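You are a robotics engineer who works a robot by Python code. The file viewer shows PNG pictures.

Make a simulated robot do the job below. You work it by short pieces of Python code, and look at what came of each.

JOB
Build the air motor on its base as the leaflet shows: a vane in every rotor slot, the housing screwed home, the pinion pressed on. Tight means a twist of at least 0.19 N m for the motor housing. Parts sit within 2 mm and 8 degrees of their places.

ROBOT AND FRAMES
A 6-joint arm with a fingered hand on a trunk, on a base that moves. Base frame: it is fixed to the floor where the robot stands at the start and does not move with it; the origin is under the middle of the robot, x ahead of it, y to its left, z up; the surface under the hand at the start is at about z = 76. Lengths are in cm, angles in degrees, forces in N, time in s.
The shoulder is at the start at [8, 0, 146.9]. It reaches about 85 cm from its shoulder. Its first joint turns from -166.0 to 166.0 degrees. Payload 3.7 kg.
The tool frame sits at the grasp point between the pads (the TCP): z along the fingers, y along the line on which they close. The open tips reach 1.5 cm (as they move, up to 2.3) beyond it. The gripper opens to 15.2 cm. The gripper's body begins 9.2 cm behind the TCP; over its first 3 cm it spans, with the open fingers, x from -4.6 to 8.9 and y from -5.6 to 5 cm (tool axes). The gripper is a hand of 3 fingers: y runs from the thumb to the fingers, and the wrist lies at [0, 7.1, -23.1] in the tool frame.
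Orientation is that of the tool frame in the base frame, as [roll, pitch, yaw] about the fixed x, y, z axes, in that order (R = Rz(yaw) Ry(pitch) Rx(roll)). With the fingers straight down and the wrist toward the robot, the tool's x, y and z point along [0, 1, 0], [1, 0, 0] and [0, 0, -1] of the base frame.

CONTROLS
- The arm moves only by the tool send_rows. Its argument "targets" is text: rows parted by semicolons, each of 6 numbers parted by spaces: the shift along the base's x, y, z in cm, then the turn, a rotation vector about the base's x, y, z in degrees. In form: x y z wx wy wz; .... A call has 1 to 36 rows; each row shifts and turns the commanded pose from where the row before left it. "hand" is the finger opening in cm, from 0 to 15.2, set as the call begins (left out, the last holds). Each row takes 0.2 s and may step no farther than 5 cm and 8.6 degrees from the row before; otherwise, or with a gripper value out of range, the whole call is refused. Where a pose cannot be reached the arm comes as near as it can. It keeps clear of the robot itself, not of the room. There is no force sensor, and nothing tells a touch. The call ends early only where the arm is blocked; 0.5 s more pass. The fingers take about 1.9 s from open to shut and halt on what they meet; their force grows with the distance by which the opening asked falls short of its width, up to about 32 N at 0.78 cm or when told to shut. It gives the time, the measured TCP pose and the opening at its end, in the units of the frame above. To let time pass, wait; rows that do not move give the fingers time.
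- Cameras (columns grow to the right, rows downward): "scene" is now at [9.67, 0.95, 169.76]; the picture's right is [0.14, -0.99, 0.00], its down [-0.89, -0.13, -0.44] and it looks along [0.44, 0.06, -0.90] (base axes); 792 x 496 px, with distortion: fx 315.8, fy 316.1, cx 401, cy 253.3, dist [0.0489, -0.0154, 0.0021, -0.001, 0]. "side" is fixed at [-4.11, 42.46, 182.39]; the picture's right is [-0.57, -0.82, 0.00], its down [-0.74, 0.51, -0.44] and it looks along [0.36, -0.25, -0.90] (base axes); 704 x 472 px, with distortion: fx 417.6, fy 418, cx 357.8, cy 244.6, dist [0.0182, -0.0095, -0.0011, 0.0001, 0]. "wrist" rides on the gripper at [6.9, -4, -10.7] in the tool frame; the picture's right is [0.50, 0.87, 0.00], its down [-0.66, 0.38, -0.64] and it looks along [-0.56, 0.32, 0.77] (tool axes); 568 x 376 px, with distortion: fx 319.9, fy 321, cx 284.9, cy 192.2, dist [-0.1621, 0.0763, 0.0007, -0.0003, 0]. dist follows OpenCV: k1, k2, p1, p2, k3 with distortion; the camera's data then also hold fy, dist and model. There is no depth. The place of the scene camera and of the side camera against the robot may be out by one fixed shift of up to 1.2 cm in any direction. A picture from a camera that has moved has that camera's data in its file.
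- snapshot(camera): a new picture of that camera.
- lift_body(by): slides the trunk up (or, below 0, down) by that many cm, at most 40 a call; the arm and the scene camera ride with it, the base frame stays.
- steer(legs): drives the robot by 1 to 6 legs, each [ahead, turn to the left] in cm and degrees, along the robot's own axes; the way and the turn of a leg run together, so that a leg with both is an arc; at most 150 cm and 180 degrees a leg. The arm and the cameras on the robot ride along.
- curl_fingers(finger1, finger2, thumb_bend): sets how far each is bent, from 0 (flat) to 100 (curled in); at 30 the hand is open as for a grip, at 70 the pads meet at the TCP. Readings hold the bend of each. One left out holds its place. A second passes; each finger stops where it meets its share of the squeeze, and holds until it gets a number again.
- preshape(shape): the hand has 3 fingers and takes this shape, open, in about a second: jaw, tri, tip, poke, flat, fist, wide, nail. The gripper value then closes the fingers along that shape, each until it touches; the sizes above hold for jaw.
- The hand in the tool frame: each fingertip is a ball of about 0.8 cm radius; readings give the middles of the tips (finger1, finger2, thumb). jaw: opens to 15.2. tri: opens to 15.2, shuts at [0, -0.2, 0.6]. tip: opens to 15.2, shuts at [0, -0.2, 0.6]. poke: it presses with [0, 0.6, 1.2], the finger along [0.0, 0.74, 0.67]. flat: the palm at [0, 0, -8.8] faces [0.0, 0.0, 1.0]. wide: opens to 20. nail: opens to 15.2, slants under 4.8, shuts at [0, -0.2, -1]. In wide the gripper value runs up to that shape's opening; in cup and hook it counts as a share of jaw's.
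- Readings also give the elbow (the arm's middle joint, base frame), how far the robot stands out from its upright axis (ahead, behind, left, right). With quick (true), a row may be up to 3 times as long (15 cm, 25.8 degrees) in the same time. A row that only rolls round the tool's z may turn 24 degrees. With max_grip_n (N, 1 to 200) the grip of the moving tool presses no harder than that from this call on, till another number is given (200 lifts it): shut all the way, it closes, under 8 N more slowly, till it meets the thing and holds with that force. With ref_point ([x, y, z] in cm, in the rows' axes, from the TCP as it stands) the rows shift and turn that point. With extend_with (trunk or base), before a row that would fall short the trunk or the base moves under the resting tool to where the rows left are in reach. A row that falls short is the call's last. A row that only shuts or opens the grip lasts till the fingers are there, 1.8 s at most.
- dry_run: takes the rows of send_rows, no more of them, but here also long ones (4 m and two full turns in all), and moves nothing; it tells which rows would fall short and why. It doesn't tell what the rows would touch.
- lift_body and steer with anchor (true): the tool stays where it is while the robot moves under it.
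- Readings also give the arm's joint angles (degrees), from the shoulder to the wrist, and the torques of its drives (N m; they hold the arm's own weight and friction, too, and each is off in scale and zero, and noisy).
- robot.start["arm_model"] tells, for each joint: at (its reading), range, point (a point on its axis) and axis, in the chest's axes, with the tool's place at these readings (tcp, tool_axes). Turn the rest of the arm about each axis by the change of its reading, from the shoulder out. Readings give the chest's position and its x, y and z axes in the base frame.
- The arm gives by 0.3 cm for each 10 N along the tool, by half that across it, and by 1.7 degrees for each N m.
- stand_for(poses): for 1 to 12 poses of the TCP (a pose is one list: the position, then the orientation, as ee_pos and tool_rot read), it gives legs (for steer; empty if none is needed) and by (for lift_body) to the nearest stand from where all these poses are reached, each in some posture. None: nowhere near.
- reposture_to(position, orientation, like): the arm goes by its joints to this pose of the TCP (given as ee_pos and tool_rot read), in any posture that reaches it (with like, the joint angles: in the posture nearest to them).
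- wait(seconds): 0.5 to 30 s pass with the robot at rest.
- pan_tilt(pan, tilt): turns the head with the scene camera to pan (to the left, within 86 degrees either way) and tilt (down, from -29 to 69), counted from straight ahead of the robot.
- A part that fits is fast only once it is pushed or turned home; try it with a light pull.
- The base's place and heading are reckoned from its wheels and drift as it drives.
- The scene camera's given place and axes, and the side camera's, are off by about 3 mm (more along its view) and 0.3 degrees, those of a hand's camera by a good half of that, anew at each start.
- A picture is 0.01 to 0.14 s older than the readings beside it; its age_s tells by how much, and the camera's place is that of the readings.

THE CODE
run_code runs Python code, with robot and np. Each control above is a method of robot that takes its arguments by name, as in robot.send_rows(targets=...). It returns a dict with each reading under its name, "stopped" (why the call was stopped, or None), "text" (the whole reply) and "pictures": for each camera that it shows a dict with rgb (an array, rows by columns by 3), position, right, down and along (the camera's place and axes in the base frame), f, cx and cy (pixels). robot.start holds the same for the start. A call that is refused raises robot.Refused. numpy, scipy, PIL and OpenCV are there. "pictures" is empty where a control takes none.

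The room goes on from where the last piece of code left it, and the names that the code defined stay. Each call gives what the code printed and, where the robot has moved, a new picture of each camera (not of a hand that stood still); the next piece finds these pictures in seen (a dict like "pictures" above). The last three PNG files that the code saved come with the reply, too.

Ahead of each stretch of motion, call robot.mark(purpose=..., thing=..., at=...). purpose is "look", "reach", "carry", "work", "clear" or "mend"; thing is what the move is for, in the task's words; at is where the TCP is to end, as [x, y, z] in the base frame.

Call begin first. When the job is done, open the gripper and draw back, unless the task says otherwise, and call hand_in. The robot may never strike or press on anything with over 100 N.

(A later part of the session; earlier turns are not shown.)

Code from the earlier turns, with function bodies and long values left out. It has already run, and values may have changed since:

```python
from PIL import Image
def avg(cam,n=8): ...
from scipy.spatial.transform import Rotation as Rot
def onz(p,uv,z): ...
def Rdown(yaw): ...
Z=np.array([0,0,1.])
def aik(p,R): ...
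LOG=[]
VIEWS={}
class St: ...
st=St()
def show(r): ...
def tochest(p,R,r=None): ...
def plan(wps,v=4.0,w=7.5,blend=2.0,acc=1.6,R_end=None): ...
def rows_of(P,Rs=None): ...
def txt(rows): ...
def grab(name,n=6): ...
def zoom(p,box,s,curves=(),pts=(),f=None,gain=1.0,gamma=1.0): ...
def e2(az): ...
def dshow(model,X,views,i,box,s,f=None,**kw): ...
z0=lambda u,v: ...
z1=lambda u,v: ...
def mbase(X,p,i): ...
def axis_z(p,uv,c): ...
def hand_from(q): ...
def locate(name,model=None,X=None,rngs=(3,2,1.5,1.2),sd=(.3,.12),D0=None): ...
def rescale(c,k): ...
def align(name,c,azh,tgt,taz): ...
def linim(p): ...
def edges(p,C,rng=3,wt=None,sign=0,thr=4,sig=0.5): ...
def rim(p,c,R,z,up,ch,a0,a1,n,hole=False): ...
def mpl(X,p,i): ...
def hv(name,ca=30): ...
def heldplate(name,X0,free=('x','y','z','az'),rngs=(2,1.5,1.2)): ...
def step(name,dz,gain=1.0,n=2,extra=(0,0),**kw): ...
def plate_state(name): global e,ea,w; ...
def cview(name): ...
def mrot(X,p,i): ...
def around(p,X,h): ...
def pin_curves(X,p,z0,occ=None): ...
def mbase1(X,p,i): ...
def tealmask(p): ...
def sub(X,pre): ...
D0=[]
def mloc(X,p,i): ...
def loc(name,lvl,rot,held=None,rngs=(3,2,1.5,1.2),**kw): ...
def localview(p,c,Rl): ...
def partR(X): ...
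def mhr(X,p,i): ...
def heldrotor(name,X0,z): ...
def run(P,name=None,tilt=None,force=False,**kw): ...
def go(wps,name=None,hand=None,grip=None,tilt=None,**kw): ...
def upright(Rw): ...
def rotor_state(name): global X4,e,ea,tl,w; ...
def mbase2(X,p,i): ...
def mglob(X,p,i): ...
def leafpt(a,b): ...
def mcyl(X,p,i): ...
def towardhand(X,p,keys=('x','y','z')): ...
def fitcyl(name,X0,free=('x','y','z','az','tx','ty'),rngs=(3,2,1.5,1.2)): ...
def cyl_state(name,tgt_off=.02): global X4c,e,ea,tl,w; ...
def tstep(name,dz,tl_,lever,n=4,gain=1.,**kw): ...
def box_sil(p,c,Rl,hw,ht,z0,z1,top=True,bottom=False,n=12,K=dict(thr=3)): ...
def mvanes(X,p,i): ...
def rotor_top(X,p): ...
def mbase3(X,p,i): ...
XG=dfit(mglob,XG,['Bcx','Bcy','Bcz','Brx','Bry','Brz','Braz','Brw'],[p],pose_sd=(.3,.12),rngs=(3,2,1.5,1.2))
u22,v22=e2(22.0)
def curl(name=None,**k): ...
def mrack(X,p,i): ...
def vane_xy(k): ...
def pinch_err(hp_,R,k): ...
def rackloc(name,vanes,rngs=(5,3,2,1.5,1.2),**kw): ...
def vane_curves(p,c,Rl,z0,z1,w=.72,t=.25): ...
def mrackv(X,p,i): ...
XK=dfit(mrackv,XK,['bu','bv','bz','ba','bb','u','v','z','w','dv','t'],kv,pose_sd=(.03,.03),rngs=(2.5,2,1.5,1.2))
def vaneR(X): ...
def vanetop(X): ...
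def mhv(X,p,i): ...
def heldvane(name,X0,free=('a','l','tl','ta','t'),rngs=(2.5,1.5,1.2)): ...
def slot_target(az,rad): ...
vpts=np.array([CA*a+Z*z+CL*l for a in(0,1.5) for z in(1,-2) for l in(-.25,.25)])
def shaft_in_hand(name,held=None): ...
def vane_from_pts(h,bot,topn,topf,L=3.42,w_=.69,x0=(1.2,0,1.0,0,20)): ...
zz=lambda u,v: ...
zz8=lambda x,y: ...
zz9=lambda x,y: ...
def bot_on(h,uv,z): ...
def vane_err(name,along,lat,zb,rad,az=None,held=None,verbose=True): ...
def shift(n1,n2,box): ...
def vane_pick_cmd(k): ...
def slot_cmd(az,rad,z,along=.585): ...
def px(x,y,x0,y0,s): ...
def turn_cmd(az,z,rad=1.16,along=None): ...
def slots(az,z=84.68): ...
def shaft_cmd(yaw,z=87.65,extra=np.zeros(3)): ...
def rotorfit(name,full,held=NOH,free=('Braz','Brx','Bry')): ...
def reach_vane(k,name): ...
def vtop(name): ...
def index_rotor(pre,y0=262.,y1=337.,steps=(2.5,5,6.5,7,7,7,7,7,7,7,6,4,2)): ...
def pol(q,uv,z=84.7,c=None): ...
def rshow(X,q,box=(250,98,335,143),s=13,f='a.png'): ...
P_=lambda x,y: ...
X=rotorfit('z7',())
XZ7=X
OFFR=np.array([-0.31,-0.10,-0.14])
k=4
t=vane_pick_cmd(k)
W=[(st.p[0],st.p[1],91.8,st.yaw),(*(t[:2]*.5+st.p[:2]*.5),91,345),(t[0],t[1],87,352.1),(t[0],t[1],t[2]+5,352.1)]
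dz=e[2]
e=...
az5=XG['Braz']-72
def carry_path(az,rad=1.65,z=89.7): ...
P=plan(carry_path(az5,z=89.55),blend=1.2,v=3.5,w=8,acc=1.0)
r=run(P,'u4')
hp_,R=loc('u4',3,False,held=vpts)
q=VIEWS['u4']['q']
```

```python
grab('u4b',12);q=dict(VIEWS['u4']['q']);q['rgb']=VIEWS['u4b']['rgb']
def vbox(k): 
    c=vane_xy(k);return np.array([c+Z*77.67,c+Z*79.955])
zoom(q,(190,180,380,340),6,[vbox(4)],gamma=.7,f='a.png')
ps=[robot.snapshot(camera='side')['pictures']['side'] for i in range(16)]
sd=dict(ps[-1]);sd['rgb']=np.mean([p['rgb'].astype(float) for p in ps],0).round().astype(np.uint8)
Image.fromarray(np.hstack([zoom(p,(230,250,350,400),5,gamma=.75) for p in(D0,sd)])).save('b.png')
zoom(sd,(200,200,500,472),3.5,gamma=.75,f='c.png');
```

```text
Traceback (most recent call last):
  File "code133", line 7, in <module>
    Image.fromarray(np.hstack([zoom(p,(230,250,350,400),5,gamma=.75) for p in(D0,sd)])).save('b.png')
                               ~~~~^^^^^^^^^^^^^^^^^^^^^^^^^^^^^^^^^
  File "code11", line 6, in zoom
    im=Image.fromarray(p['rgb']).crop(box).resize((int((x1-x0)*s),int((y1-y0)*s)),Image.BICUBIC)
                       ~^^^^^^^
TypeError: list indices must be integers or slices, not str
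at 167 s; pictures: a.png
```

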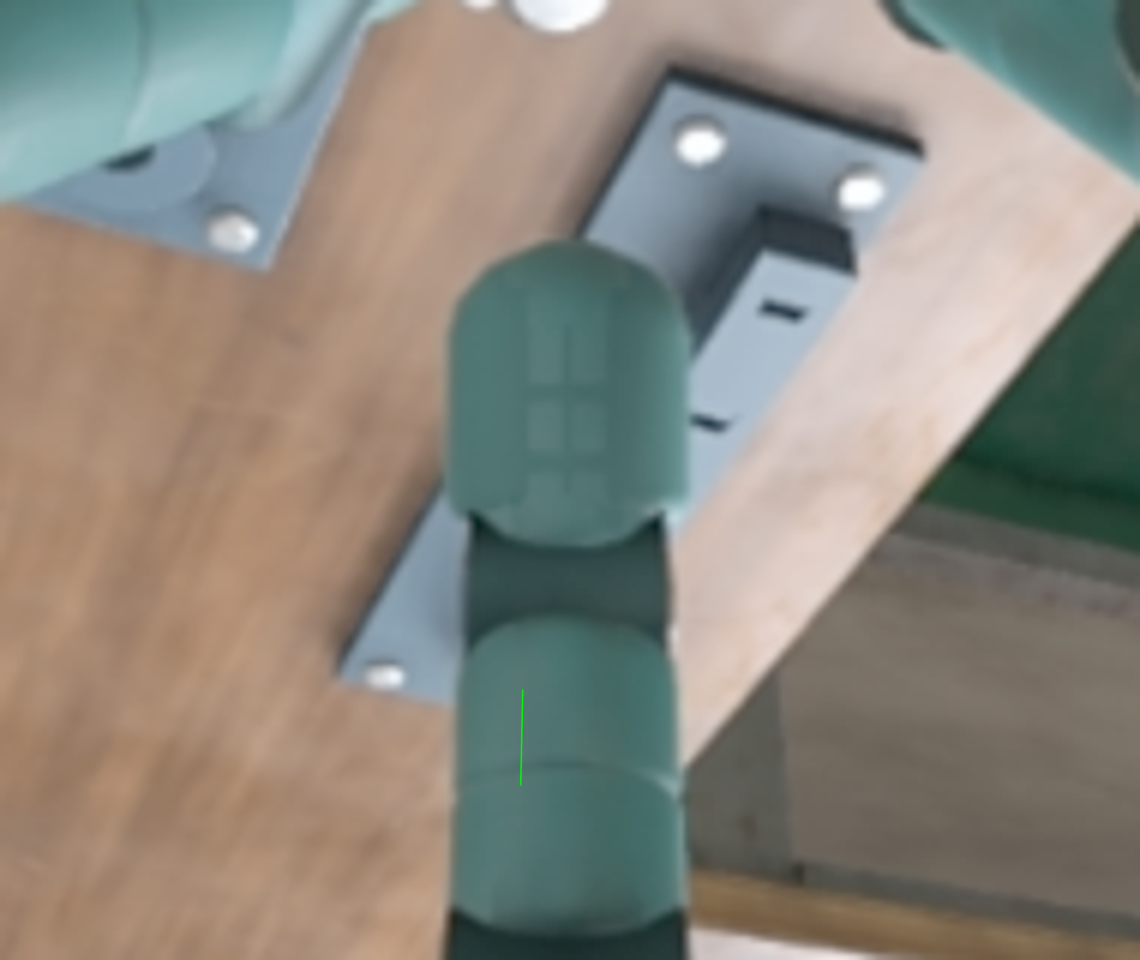

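```python
d0=D0[0] if isinstance(D0,list) else D0
try: d0=avg(D0)
except Exception as ex: print(ex)
Image.fromarray(np.hstack([zoom(p,(240,300,325,400),7,gamma=.75) for p in(d0,sd)])).save('b.png')
zoom(sd,(200,200,460,472),4,gamma=.75,f='c.png');
```

```text
no such camera
Traceback (most recent call last):
  File "code134", line 4, in <module>
    Image.fromarray(np.hstack([zoom(p,(240,300,325,400),7,gamma=.75) for p in(d0,sd)])).save('b.png')
                               ~~~~^^^^^^^^^^^^^^^^^^^^^^^^^^^^^^^^^
  File "code11", line 6, in zoom
    im=Image.fromarray(p['rgb']).crop(box).resize((int((x1-x0)*s),int((y1-y0)*s)),Image.BICUBIC)
                       ~^^^^^^^
IndexError: only integers, slices (`:`), ellipsis (`...`), numpy.newaxis (`None`) and integer or boolean arrays are valid indices
at 167 s; pictures: none, as the robot has not moved
```

```python
d0=robot.start['pictures']['side']
Image.fromarray(np.hstack([zoom(p,(240,300,325,400),7,gamma=.75) for p in(d0,sd)])).save('b.png')
zoom(sd,(200,200,460,472),4,gamma=.75,f='c.png');
```

```text
at 167 s; pictures: b.png, c.png
```

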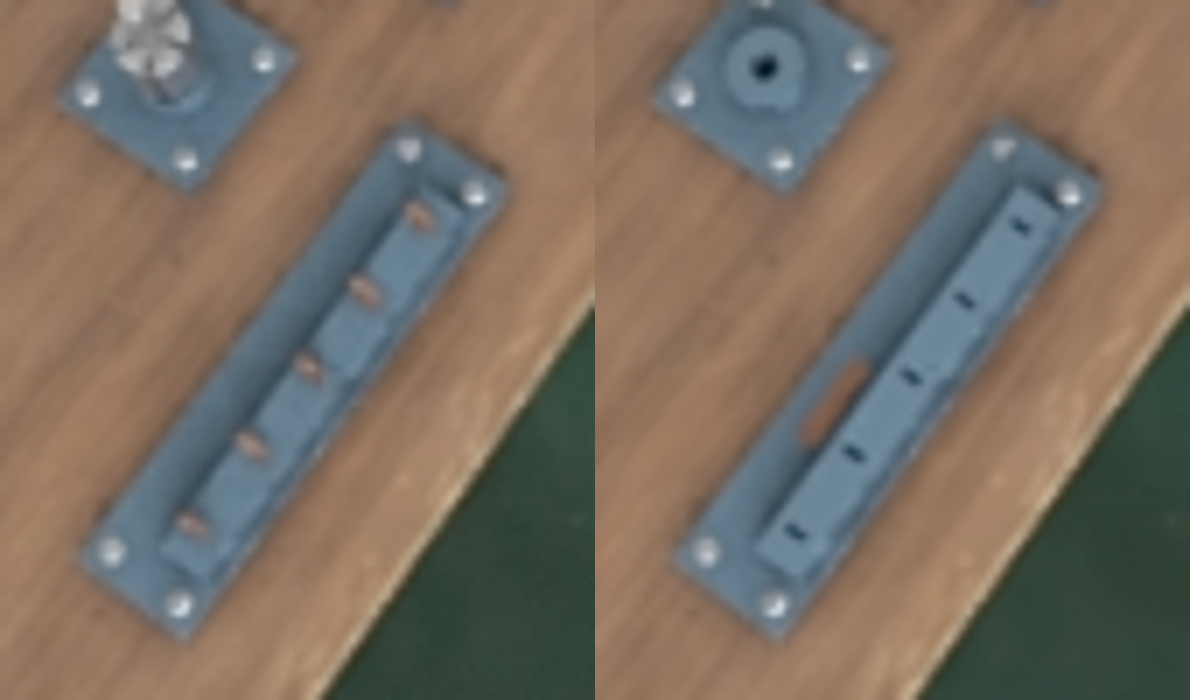

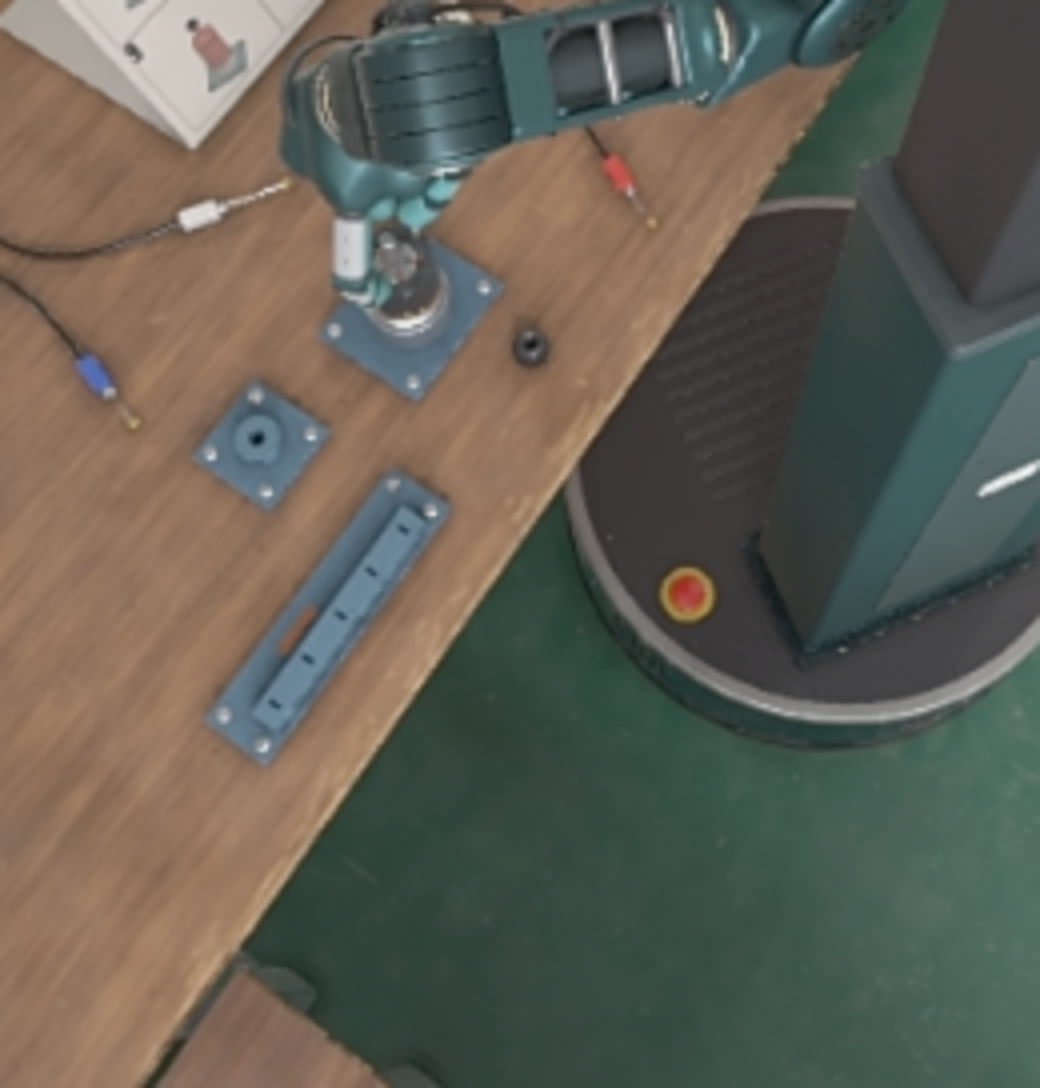

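```python
def uv(p): return np.array([p@u22,p@v22])
S_=lambda x,y:((x-595+.5)/7-.5+240,(y+.5)/7-.5+300)
ref=np.mean([uv(onz(sd,S_(*a),77.67))-uv(vane_xy(k)) for k,a in enumerate([(1020,227),(965,301),(911,377),(853,454),(796,531)])],0);print('shift',ref)
for a in[(862,362),(808,443)]: print(uv(onz(sd,S_(*a),76.75))-ref)
K=np.array([XK['Kx'],XK['Ky'],0]);print('plate centre',uv(K),XK['Ka'],XK['Kb'],'block',XK['bu'],XK['ba'],XK['bv'],XK['bb'])
def W_(u,v,z): return u22*u+v22*v+Z*z
for v_ in(26,30,34,39):
    print(v_,[(y,int(aik(*tochest(W_(40,v_,78.2),Rdown(y)))[1])) for y in range(82,375,15)])
```

```text
shift [0.69 0.33]
[40.46 33.01]
[40.29 36.28]
plate centre [39.46 32.51] 2.3665571018539437 9.449940076049586 block 38.44782036163989 0.876236448386709 32.52359810098798 7.5605996097703905
26 [(82, 30), (97, 23), (112, 16), (127, 12), (142, 7), (157, 0), (172, -99), (187, -99), (202, -99), (217, 0), (232, 7), (247, 12), (262, 16), (277, 22), (292, 30), (307, 38), (322, 46), (337, 34), (352, 14), (367, -7)]
30 [(82, 25), (97, 13), (112, 2), (127, -99), (142, -99), (157, -99), (172, -99), (187, -99), (202, -99), (217, -99), (232, -99), (247, -99), (262, 0), (277, 11), (292, 23), (307, 34), (322, 44), (337, 36), (352, 16), (367, -5)]
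34 [(82, 1), (97, -99), (112, -99), (127, -99), (142, -99), (157, -99), (172, -99), (187, -99), (202, -99), (217, -99), (232, -99), (247, -99), (262, -99), (277, -99), (292, -99), (307, 9), (322, 19), (337, 28), (352, 20), (367, -3)]
39 [(82, -99), (97, -99), (112, -99), (127, -99), (142, -99), (157, -99), (172, -99), (187, -99), (202, -99), (217, -99), (232, -99), (247, -99), (262, -99), (277, -99), (292, -99), (307, -99), (322, -99), (337, -99), (352, 2), (367, 0)]
at 167 s; pictures: none, as the robot has not moved
```

```python
t=W_(39.5,34.65,81.5)-OFFR*[1,1,0]
robot.mark(purpose='mend',thing='vane 5 (fell on the rack plate)',at=t.round(1).tolist())
W=[(st.p[0],st.p[1],92.2,st.yaw+3),(*(t[:2]*.5+st.p[:2]*.5),91,325),(t[0],t[1],85,352.1),(*t,352.1)]
r=run(plan(W,blend=1.6,v=3.5,w=8,acc=1.3),'m1')
hp_,R=rackloc('m1',[]);print(uv(hp_))
q=VIEWS['m1']['q']
zoom(q,(215,60,355,170),8,gamma=.7,f='a.png');
```

```text
rows 13 min margin 8.8 at 1 end q [-113.66   27.23    0.     64.11  -16.13  -54.31 -154.41]
t 170.3 stop None ee [23.67, 46.86, 81.49] [179.8, 0.0, -7.9] w 0.28 | cmd [23.95 47.02 81.5 ] 352.1
  q [-114.0, 27.1, 0.0, 64.6, -16.2, -55.0, -154.1] tq [0.06, 11.51, -0.53, 3.0, -0.15, 0.82, -0.05] tips [[0.86, 0.45, 0.6], [-3.84, 2.3, 0.6], [0.02, -0.96, 0.61]] bend [69.0, 50.0, 69.0] chest [24.96, -2.29, 136.17] [24.69, -2.33, -10.8]
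n 114 med 0.122 
 D [[-0.002, 0.005, -0.107, 0.009, -0.005, 0.045]]
 hand [23.55, 46.723, 81.412] [-0.26 -0.08 -7.96] minus cmd [-0.404, -0.301, -0.088] dyaw -0.06
[39.34 34.5 ]
at 170 s; pictures: scene, wrist, side, a.png
```

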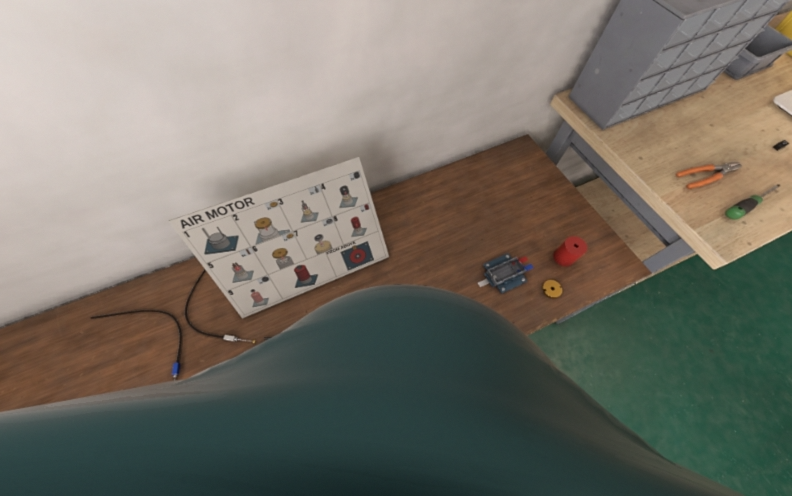

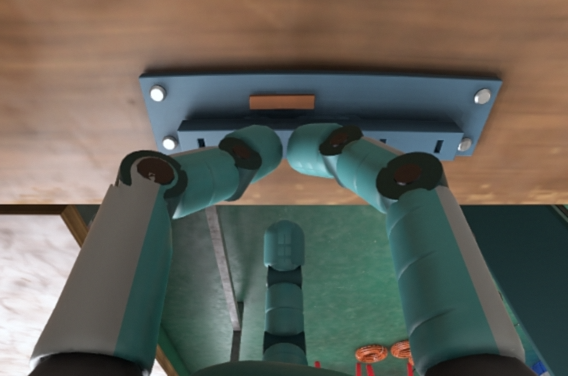

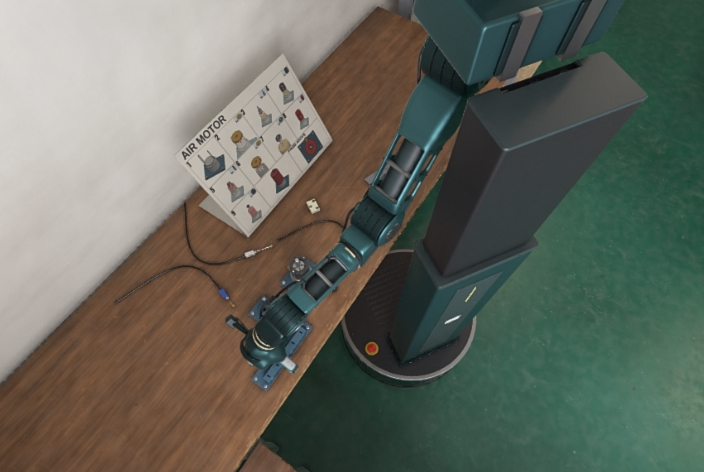

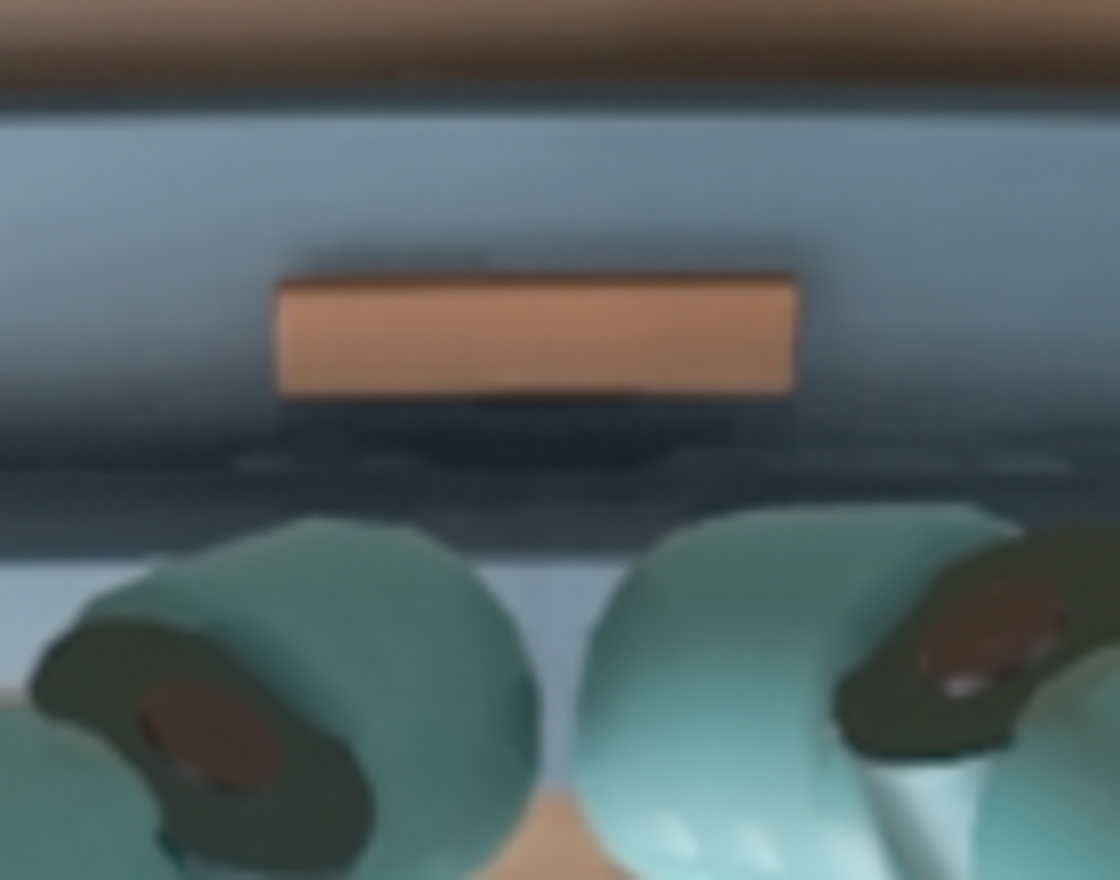

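```python
P_=lambda x,y:px(x,y,215,60,8)
C5=np.array([uv(onz(q,P_(*a),76.75)) for a in[(277,291),(799,282),(795,392),(279,397)]]);print(C5.round(2),C5.mean(0),np.linalg.norm(C5[0]-C5[1]),np.linalg.norm(C5[1]-C5[2]))
print('block foot',uv(onz(q,P_(300,470),76.48)),'plate edge',uv(onz(q,P_(540,113),76.48)))
print(list(VIEWS.keys()))
print(robot.start.keys());print(robot.start['text'][:1500])
```

```text
[[40.8  36.29]
 [40.86 32.98]
 [40.1  32.97]
 [40.07 36.32]] [40.46 34.64] 3.308023696646562 0.7604349972442158
block foot [39.4  36.25] plate edge [41.86 34.62]
['w0', 'pA0', 'pA1', 'pA2', 'pA3', 'pA4', 'pA5', 'pA6', 'pA7', 'b0', 'b1', 'b2', 'b3', 'b4', 'b5', 'b6', 'r0', 'r1', 'r2', 'r3', 'r4', 'r5', 'r6', 'r7', 'r8', 'r9', 'l0', 'c0', 'c1', 'c2', 'c3', 'c4', 'c5', 'c6', 'c7', 'c8', 'c9', 'c10', 'c11', 'v0', 'v1', 'v2', 'v3', 'v4', 'v5', 'v6', 'v7', 'v8', 'v9', 'v10', 'v11', 'v12', 'v13', 'v14', 'w1', 'w2', 'w3', 'w3b', 'w4', 'w5', 'w6', 'w7', 'w8', 'w8b', 'w9', 'w10', 'w11', 'w12', 'w13', 'w14', 'x1', 'x2', 'x3', 'x4', 'x5', 'x6', 'x7', 'x8a', 'x8b', 'x8c', 'x9', 'y1', 'y3', 'y3b', 'y3c', 'y4', 'y5', 'y6', 'y7', 'y8a', 'y8b', 'y8c', 'y8d', 'z1', 'z2', 'z3', 'z4', 'z5', 'z6', 'z7', 'u1', 'u2', 'u3', 'u4', 'u4b', 'm1']
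dict_keys(['stopped', 'text', 'clock', 'ee_pos', 'tool_rot', 'gripper_width', 'shape', 'bend', 'fingertips', 'joint angles', 'joint torques', 'elbow', 'trunk travel left (down, up)', 'robot x, y, heading', 'stands out', 'chest position', 'chest axes', 'head pan, tilt', 'pictures', 'arm_model'])
clock: 0.0
ee_pos: [32.86, -0.2, 79.8]
tool_rot: [-179.9, 0.0, 90.1]
gripper_width: 15.22
shape: jaw
bend: [30.0, 30.0, 30.0]
fingertips: [[7.27, 4.22, 0.61], [-7.3, 4.24, 0.61], [0.05, -8.41, 0.52]]
joint angles: [0.3, 7.4, 0.0, 66.4, -0.2, -113.8, -0.4]
joint torques: [-0.23, 5.78, -0.5, 2.02, -0.03, -0.69, -0.04]
elbow: [15.73, -0.1, 113.52]
trunk travel left (down, up): [-83.0, 1.0]
robot x, y, heading: [-0.26, -0.21, 0.1]
stands out: [45.1, 26.8, 30.4, 30.4]
chest position: [0.01, 0.03, 146.96]
chest axes: [[1.0, 0.0, 0.0], [0.0, 1.0, 0.0], [0.0, 0.0, 1.0]]
head pan, tilt: [8.1, 63.9]
at 170 s; pictures: none, as the robot has not moved
```

```python
for n in('pA2','pA3','pA4','pA5','pA6','pA7','b0'):
    r_=VIEWS[n].get('r',{});print(n,r_.get('ee_pos'),r_.get('bend'),r_.get('shape'),r_.get('gripper_width'),r_.get('fingertips'))
Image.fromarray(np.vstack([zoom(VIEWS[n],(170,80,400,215),5,gamma=.7) for n in('pA3','pA5')])).save('a.png')
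Image.fromarray(np.vstack([zoom(VIEWS[n],(170,80,400,215),5,gamma=.7) for n in('pA6','pA7')])).save('b.png')
Image.fromarray(robot.start['pictures']['wrist']['rgb']).resize((1136,752),Image.BICUBIC).save('c.png')
```

```text
pA2 [53.38, -25.04, 77.59] [52.0, 52.0, 52.0] jaw 6.76 [[3.68, 2.1, 0.53], [-3.67, 2.14, 0.59], [-0.01, -4.25, 0.6]]
pA3 [53.35, -25.07, 77.55] [52.0, 52.0, 52.0] jaw 6.83 [[3.68, 2.1, 0.53], [-3.67, 2.14, 0.59], [-0.01, -4.25, 0.6]]
pA4 [53.22, -25.0, 77.53] [58.0, 58.0, 58.0] jaw 4.67 [[2.79, 1.6, 0.59], [-2.69, 1.63, 0.59], [0.04, -3.0, 0.62]]
pA5 [53.22, -24.91, 80.1] [61.0, 61.0, 60.0] jaw 4.13 [[2.31, 1.3, 0.55], [-2.22, 1.19, 0.42], [0.05, -2.33, 0.42]]
pA6 [53.22, -24.91, 80.1] [61.0, 61.0, 60.0] jaw 4.13 [[2.31, 1.3, 0.55], [-2.22, 1.19, 0.42], [0.05, -2.33, 0.42]]
pA7 [53.18, -24.95, 78.54] [61.0, 61.0, 60.0] jaw 4.11 [[2.31, 1.3, 0.55], [-2.2, 1.3, 0.53], [0.05, -2.33, 0.42]]
b0 [48.93, 19.04, 87.98] [61.0, 62.0, 60.0] jaw 4.11 [[2.31, 1.3, 0.55], [-2.14, 1.35, 0.34], [0.05, -2.33, 0.42]]
at 170 s; pictures: a.png, b.png, c.png
```

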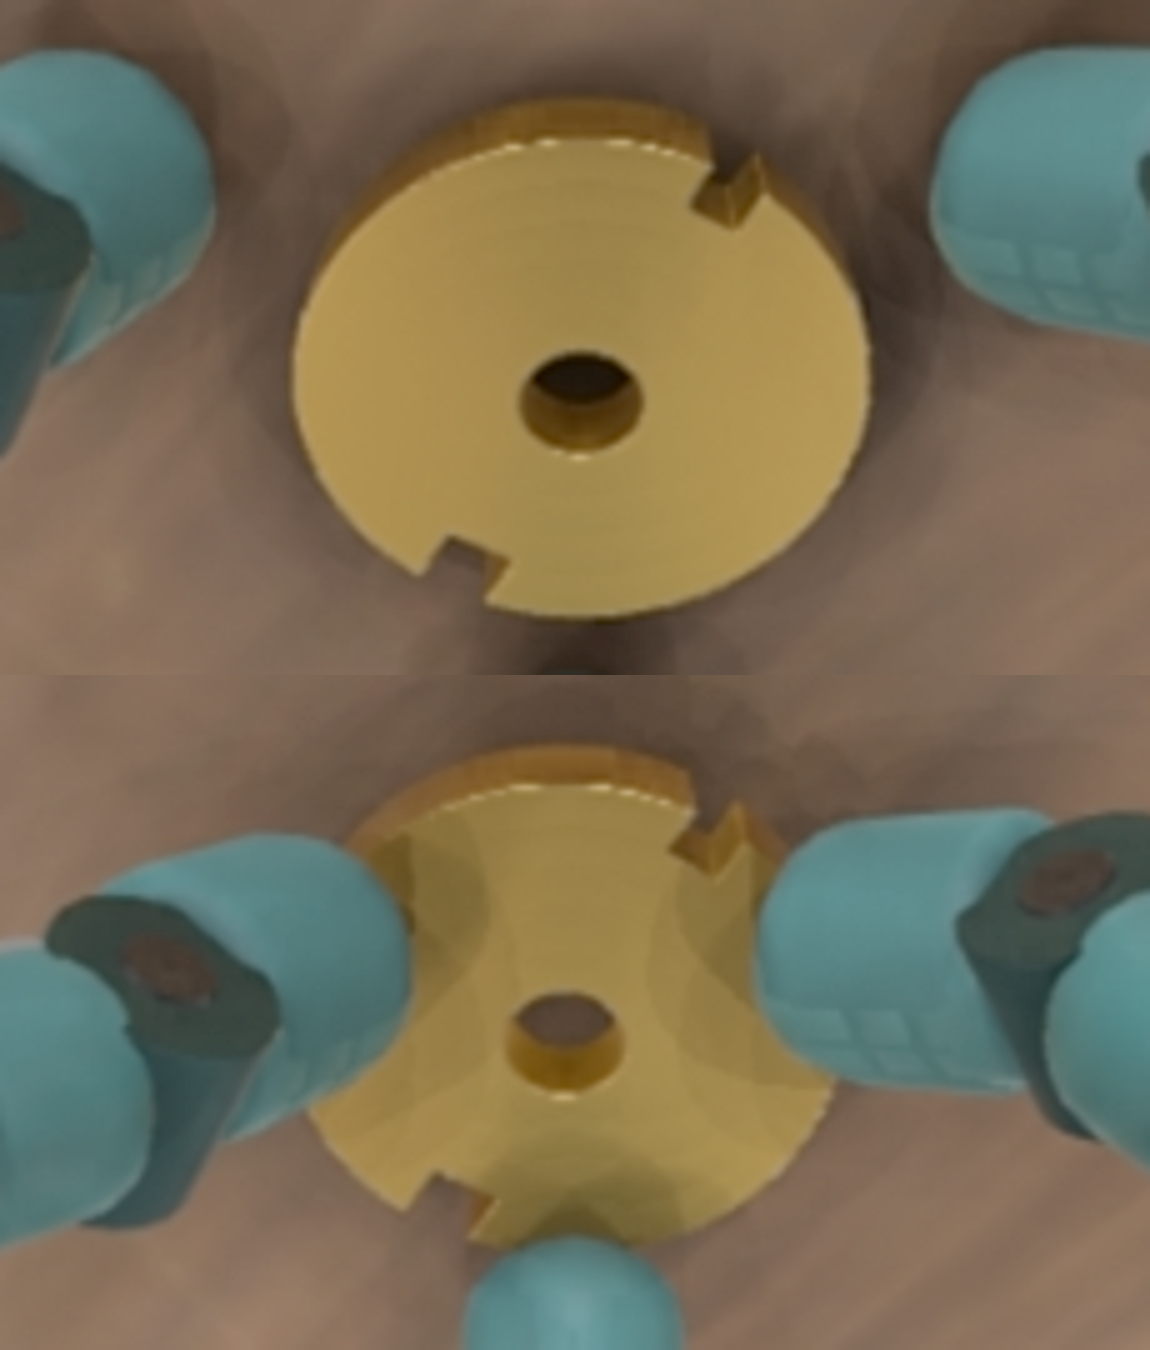

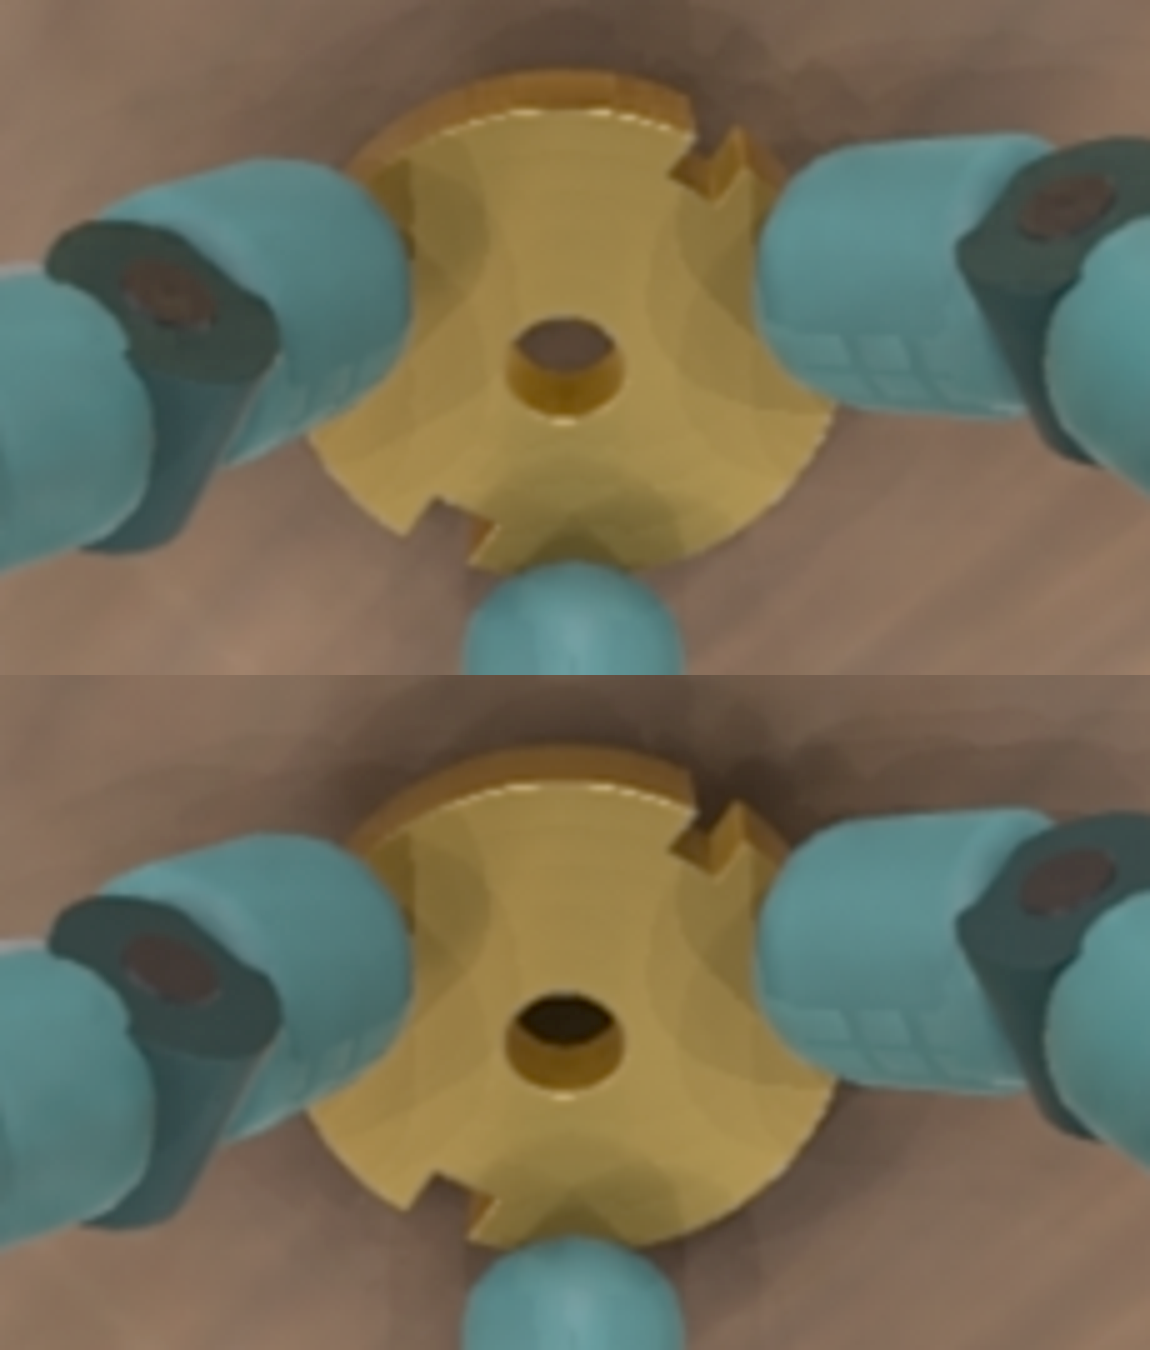

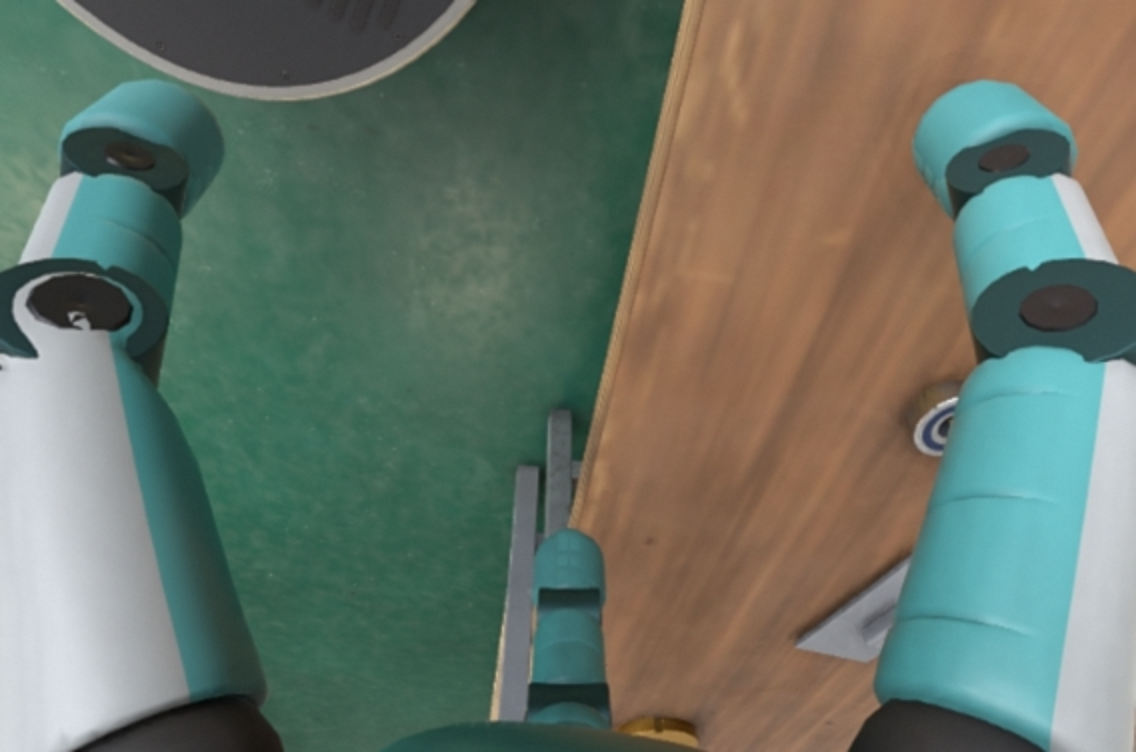

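```python
def Rt(yaw,tl): return Rot.from_rotvec(np.radians(tl)*e2(yaw+120)[0]).as_matrix()@Rdown(yaw)
def marg(p,R,cz):
    r=dict(st.r);r['chest position']=[*st.r['chest position'][:2],cz];q,m=aik(*tochest(p,R,r));return int(m)
poses={'pick':(W_(39.6,34.6,78.3),Rt(352,18)),'lay+V':(W_(37.5,39.8,79.5),Rt(352,18)),'lay-V':(W_(37.5,25.2,79.5),Rt(352,18)),
 'pinch+V':(W_(38.45,41.6,78.4),Rt(262,0)),'tilt30':(W_(38.45,43.5,79),Rt(262,30)),'tilt45':(W_(38.45,43,79.5),Rt(262,45)),'slot4':(W_(38.45,39.5,80.5),Rt(262,0)),'re4':(W_(37.9,39,80.2),Rt(352,0)),'turn':(W_(38.45,39,82),Rt(310,0)),
 'X pinch':(W_(36,30,78.4),Rt(352,0)),'X tilt45':(W_(35,30,79.5),Rt(352,45)),'X lay':(W_(38,31,79.5),Rt(262,18)),'X slot1':(W_(38.45,30,80.5),Rt(262,0)),
 'motor':(slot_cmd(-47,1.65,89.6),Rt(283,0)),'motor hi':(slot_cmd(-47,2.3,92.6),Rt(291,0)),'shaft':(shaft_cmd(262)[:3],Rt(262,0))}
for k,(p,R) in poses.items(): print('%9s'%k,[marg(p,R,cz) for cz in(136,133,130,127,124,121,118)])
```

```text
pick [5, 7, 8, 9, 9, 10, 10]
    lay+V [-99, 10, 12, 12, 13, 13, 14]
    lay-V [6, 7, 8, 9, 9, 10, 11]
  pinch+V [-99, -99, -99, -99, -99, -99, -99]
   tilt30 [-99, 3, 15, 26, 25, 20, 15]
   tilt45 [15, 30, 44, 39, 34, 29, 24]
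    slot4 [-99, -99, -99, -99, -99, -99, 0]
      re4 [14, 22, 19, 17, 15, 14, 12]
     turn [-99, 8, 19, 28, 27, 22, 18]
  X pinch [22, 20, 18, 16, 14, 13, 11]
 X tilt45 [-6, 0, 3, 7, 11, 14, 17]
    X lay [23, 17, 12, 7, 2, -1, -5]
  X slot1 [12, 10, 4, 0, -5, -9, -12]
    motor [10, 5, 0, -4, -8, -12, -16]
 motor hi [9, 4, -1, -5, -10, -14, -18]
    shaft [1, -3, -7, -11, -15, -18, -20]
at 170 s; pictures: none, as the robot has not moved
```

```python
st.tl=0.
def run2(P,name=None,**kw):
    P=np.array(P,float);Rs=[Rt(a[3],a[4]) for a in P];ms=[aik(*tochest(a[:3],R))[1] for a,R in zip(P,Rs)]
    print('rows',len(P),'min margin %.1f'%min(ms))
    if min(ms)<.5: raise Exception('margin')
    for i in range(0,len(P),36):
        rows,p,R=rows_of(P[i:i+36,:4],Rs[i:i+36]);r=robot.send_rows(targets=txt(rows),**kw);a=P[i:i+36][-1]
        st.p,st.R,st.yaw,st.tl,st.r=p,R,a[3],a[4],r;st.tilt=a[4]*e2(a[3]+120)[0]
        if r['stopped']: print(r['text']);break
    show(r);LOG.append((name,st.p.copy(),st.yaw,{k:v for k,v in r.items() if k!='pictures'}))
    if name: grab(name)
    return r
def cur(): return np.r_[st.p,st.yaw,st.tl]
def lin(t,n,s=None,ease=True):
    s=cur() if s is None else np.array(s,float);f=np.arange(1,n+1)/n
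    if ease and n>2:
        w=np.minimum(np.minimum(np.arange(n)+.8,n-np.arange(n)-.4),2);f=np.cumsum(w)/w.sum()
    return s+(np.array(t,float)-s)*f[:,None]
r=curl('m2',finger1=59.5,thumb_bend=59.5)
OFF=np.array([-.40,-.30,-.09])
t=W_(39.55,34.64,78.85)-OFF
P=np.vstack([lin([*t[:2],79.8,352.1,18],4),[*t,352.1,18]])
r=run2(P,'m3',max_grip_n=8)
hp_,R=rackloc('m3',[]);print(uv(hp_),hp_[2])
q=VIEWS['m3']['q']
def tipsW(name):
    hp_,R=hand_from(VIEWS[name]['q']);T=np.array(VIEWS[name]['r']['fingertips'])*[1,-1,-1];Wd=T@R.T+hp_;return np.array([[*uv(w),w[2]] for w in Wd]).round(2)
print(tipsW('m3'))
zoom(q,(195,90,375,210),6,gamma=.7,f='a.png');
```

```text
t 171.5 stop None ee [23.68, 46.86, 81.51] [179.8, 0.0, -7.9] w 3.49 | cmd [23.95 47.02 81.5 ] 352.1
  q [-114.0, 27.1, 0.0, 64.7, -16.2, -55.0, -154.1] tq [-0.17, 11.16, -0.32, 3.08, -0.26, 0.71, -0.04] tips [[2.46, 1.39, 0.64], [-3.84, 2.3, 0.6], [0.02, -2.93, 0.57]] bend [59.0, 50.0, 60.0] chest [24.96, -2.29, 136.17] [24.69, -2.33, -10.8]
rows 5 min margin 5.1
t 172.9 stop None ee [23.85, 46.94, 78.95] [170.3, 15.4, -9.2] w 3.56 | cmd [24.09 47.23 78.94] 352.1
  q [-104.9, 32.8, 0.0, 48.7, 8.4, -48.5, -166.5] tq [-0.22, 11.71, -0.48, 3.07, 0.04, 0.61, 0.04] tips [[2.58, 1.49, 0.73], [-3.84, 2.3, 0.6], [0.02, -2.93, 0.57]] bend [59.0, 50.0, 60.0] chest [24.95, -2.28, 136.17] [24.69, -2.33, -10.8]
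n 106 med 0.108 
 D [[0.01, 0.048, -0.179, -0.076, 0.087, -0.1]]
 hand [23.768, 46.894, 78.879] [-9.58 15.57 -9.18] minus cmd [-0.326, -0.339, -0.061] dyaw -1.28
[39.6  34.58] 78.87870834565136
[[40.8  31.99 77.73]
 [35.17 34.49 79.71]
 [40.83 37.1  77.86]]
at 173 s; pictures: scene, wrist, side, a.png
```

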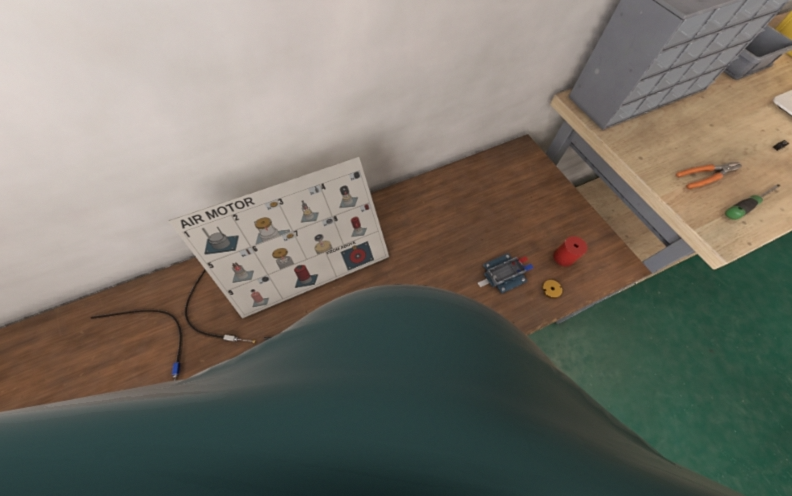

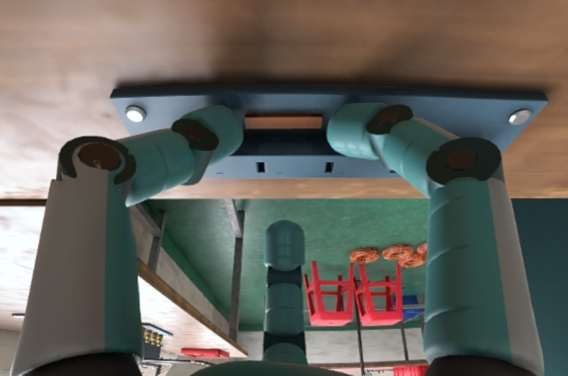

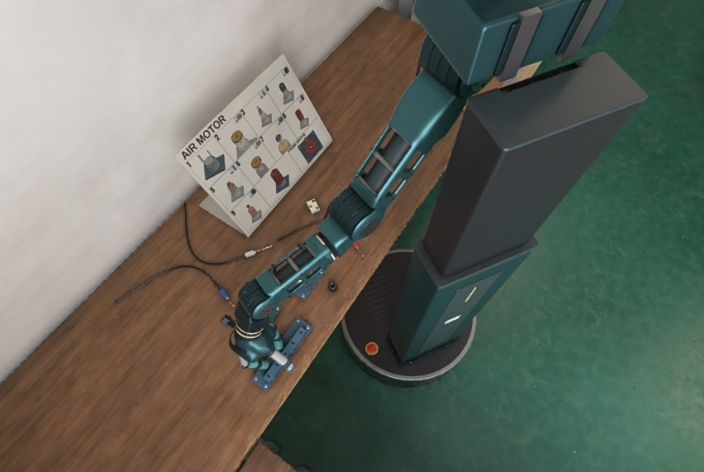

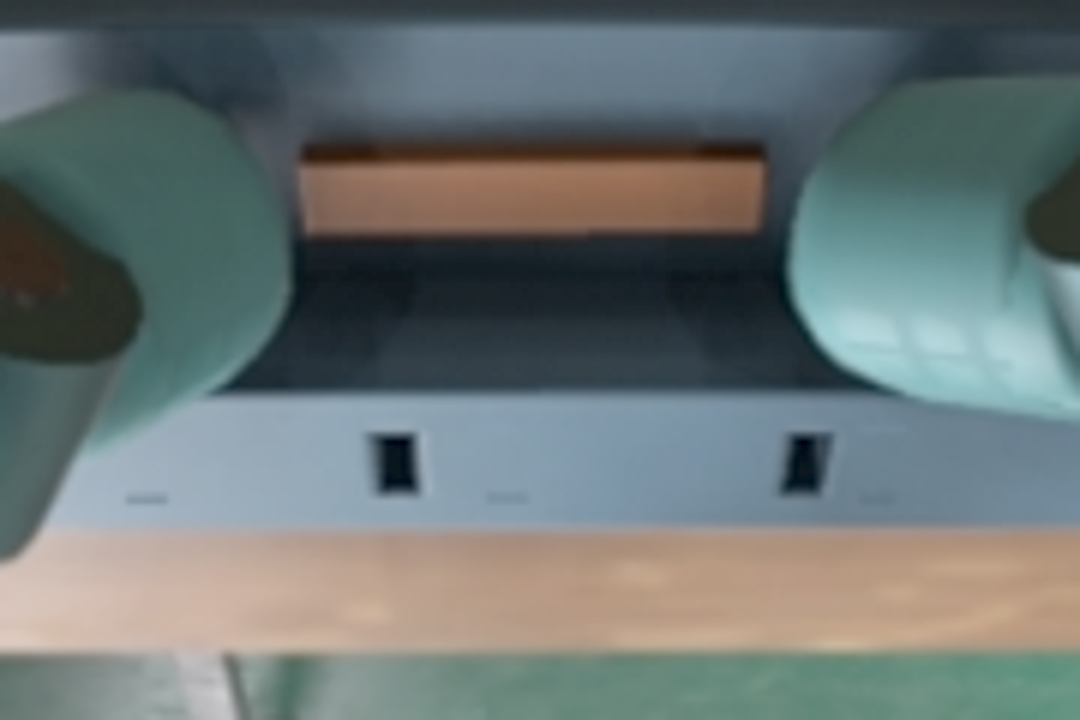

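```python
c=cur();t=c.copy();t[:3]+=W_(-.04,.06,-.38)
r=run2(lin(t,2),'m4')
hp_,R=rackloc('m4',[]);print(uv(hp_),hp_[2]);print(tipsW('m4'))
print('thumb',shift('m3','m4',(172,118,218,150)),'f1',shift('m3','m4',(365,104,410,135)))
zoom(hv('m4'),(195,90,375,210),6,gamma=.7,f='a.png');
```

```text
rows 2 min margin 4.9
t 173.8 stop None ee [23.73, 47.09, 78.68] [170.7, 15.4, -9.1] w 3.5 | cmd [24.03 47.27 78.56] 352.1
  q [-105.1, 33.4, 0.0, 46.9, 8.3, -47.1, -166.5] tq [-0.31, 10.66, -0.46, 2.28, 0.02, 0.67, -0.06] tips [[2.5, 1.5, 0.53], [-3.84, 2.3, 0.6], [0.0, -2.8, 0.7]] bend [59.0, 50.0, 59.0] chest [24.98, -2.4, 136.12] [24.69, -2.33, -10.8]
n 105 med 0.150 
 D [[0.066, -0.129, -0.143, -0.001, 0.126, 0.001]]
 hand [23.678, 46.979, 78.574] [-9.42 15.54 -9.2 ] minus cmd [-0.356, -0.295, 0.014] dyaw -1.30
[39.55 34.69] 78.57370309497476
[[40.74 32.14 77.64]
 [35.11 34.61 79.39]
 [40.66 37.11 77.47]]
thumb (array([-0.03,  0.81]), 1.0) f1 (array([0.23, 0.38]), 0.99)
at 174 s; pictures: scene, wrist, side, a.png
```

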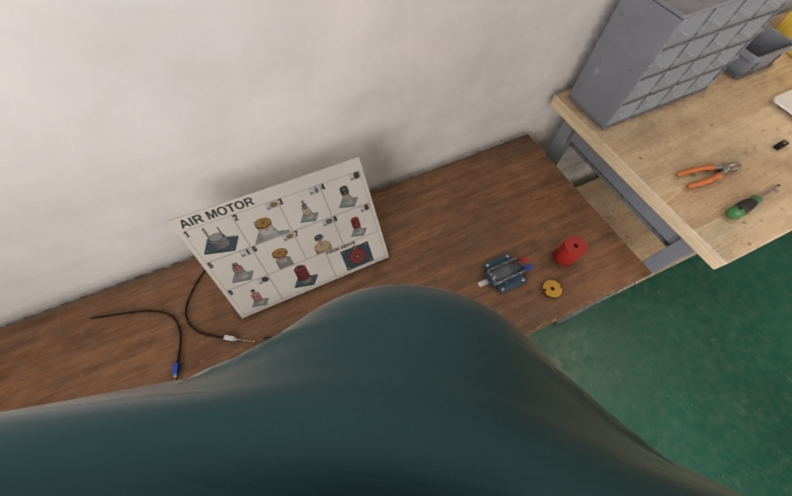

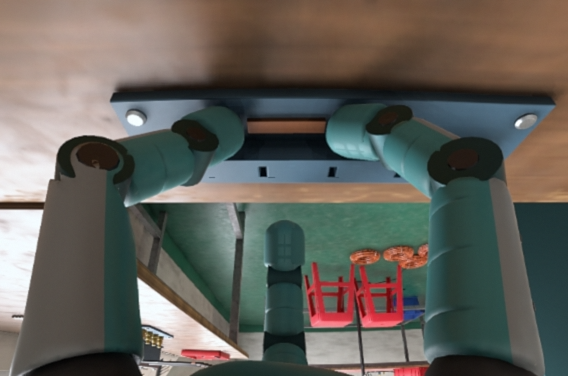

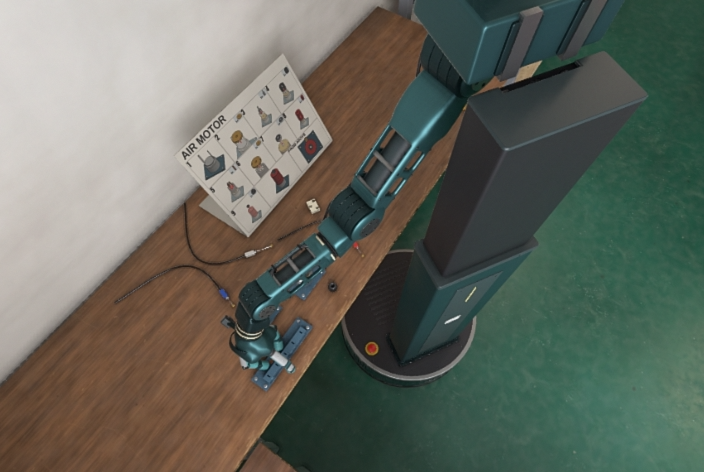

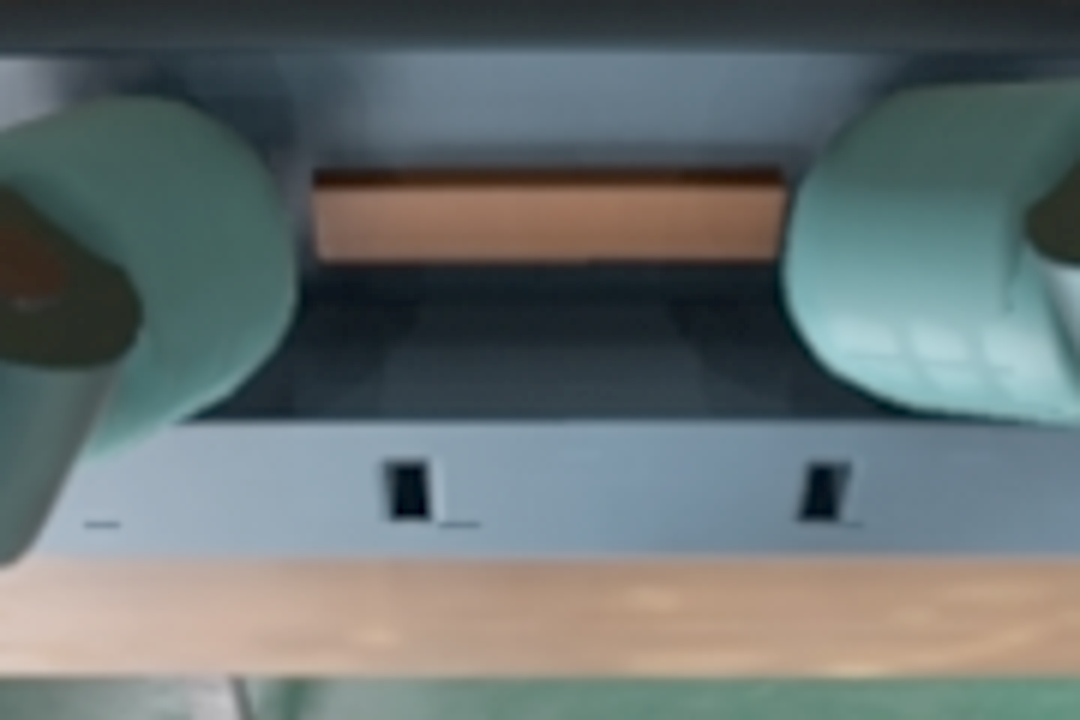

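```python
r=curl('m5',finger1=64.5,thumb_bend=64.5)
hp_,R=rackloc('m5',[]);print(uv(hp_),hp_[2]);print(tipsW('m5'))
zoom(hv('m5'),(195,90,375,210),6,gamma=.7,f='a.png');
```

```text
t 174.9 stop None ee [23.81, 47.15, 78.76] [170.8, 15.4, -9.1] w 2.39 | cmd [24.03 47.27 78.56] 352.1
  q [-105.1, 33.3, 0.0, 47.0, 8.3, -47.1, -166.5] tq [-0.37, 10.13, -0.45, 2.33, 0.06, 0.13, -0.03] tips [[1.71, 1.04, 0.59], [-3.84, 2.3, 0.6], [0.0, -2.52, 0.78]] bend [64.0, 50.0, 62.0] chest [25.03, -2.28, 136.17] [24.69, -2.33, -10.8]
n 92 med 0.129 
 D [[0.055, -0.01, -0.105, 0.023, 0.107, 0.019]]
 hand [23.674, 47.091, 78.605] [-9.25 15.53 -9.11] minus cmd [-0.36, -0.183, 0.045] dyaw -1.21
[39.59 34.79] 78.60458836931403
[[40.33 33.04 77.75]
 [35.15 34.71 79.42]
 [40.54 36.98 77.47]]
at 175 s; pictures: scene, wrist, side, a.png
```

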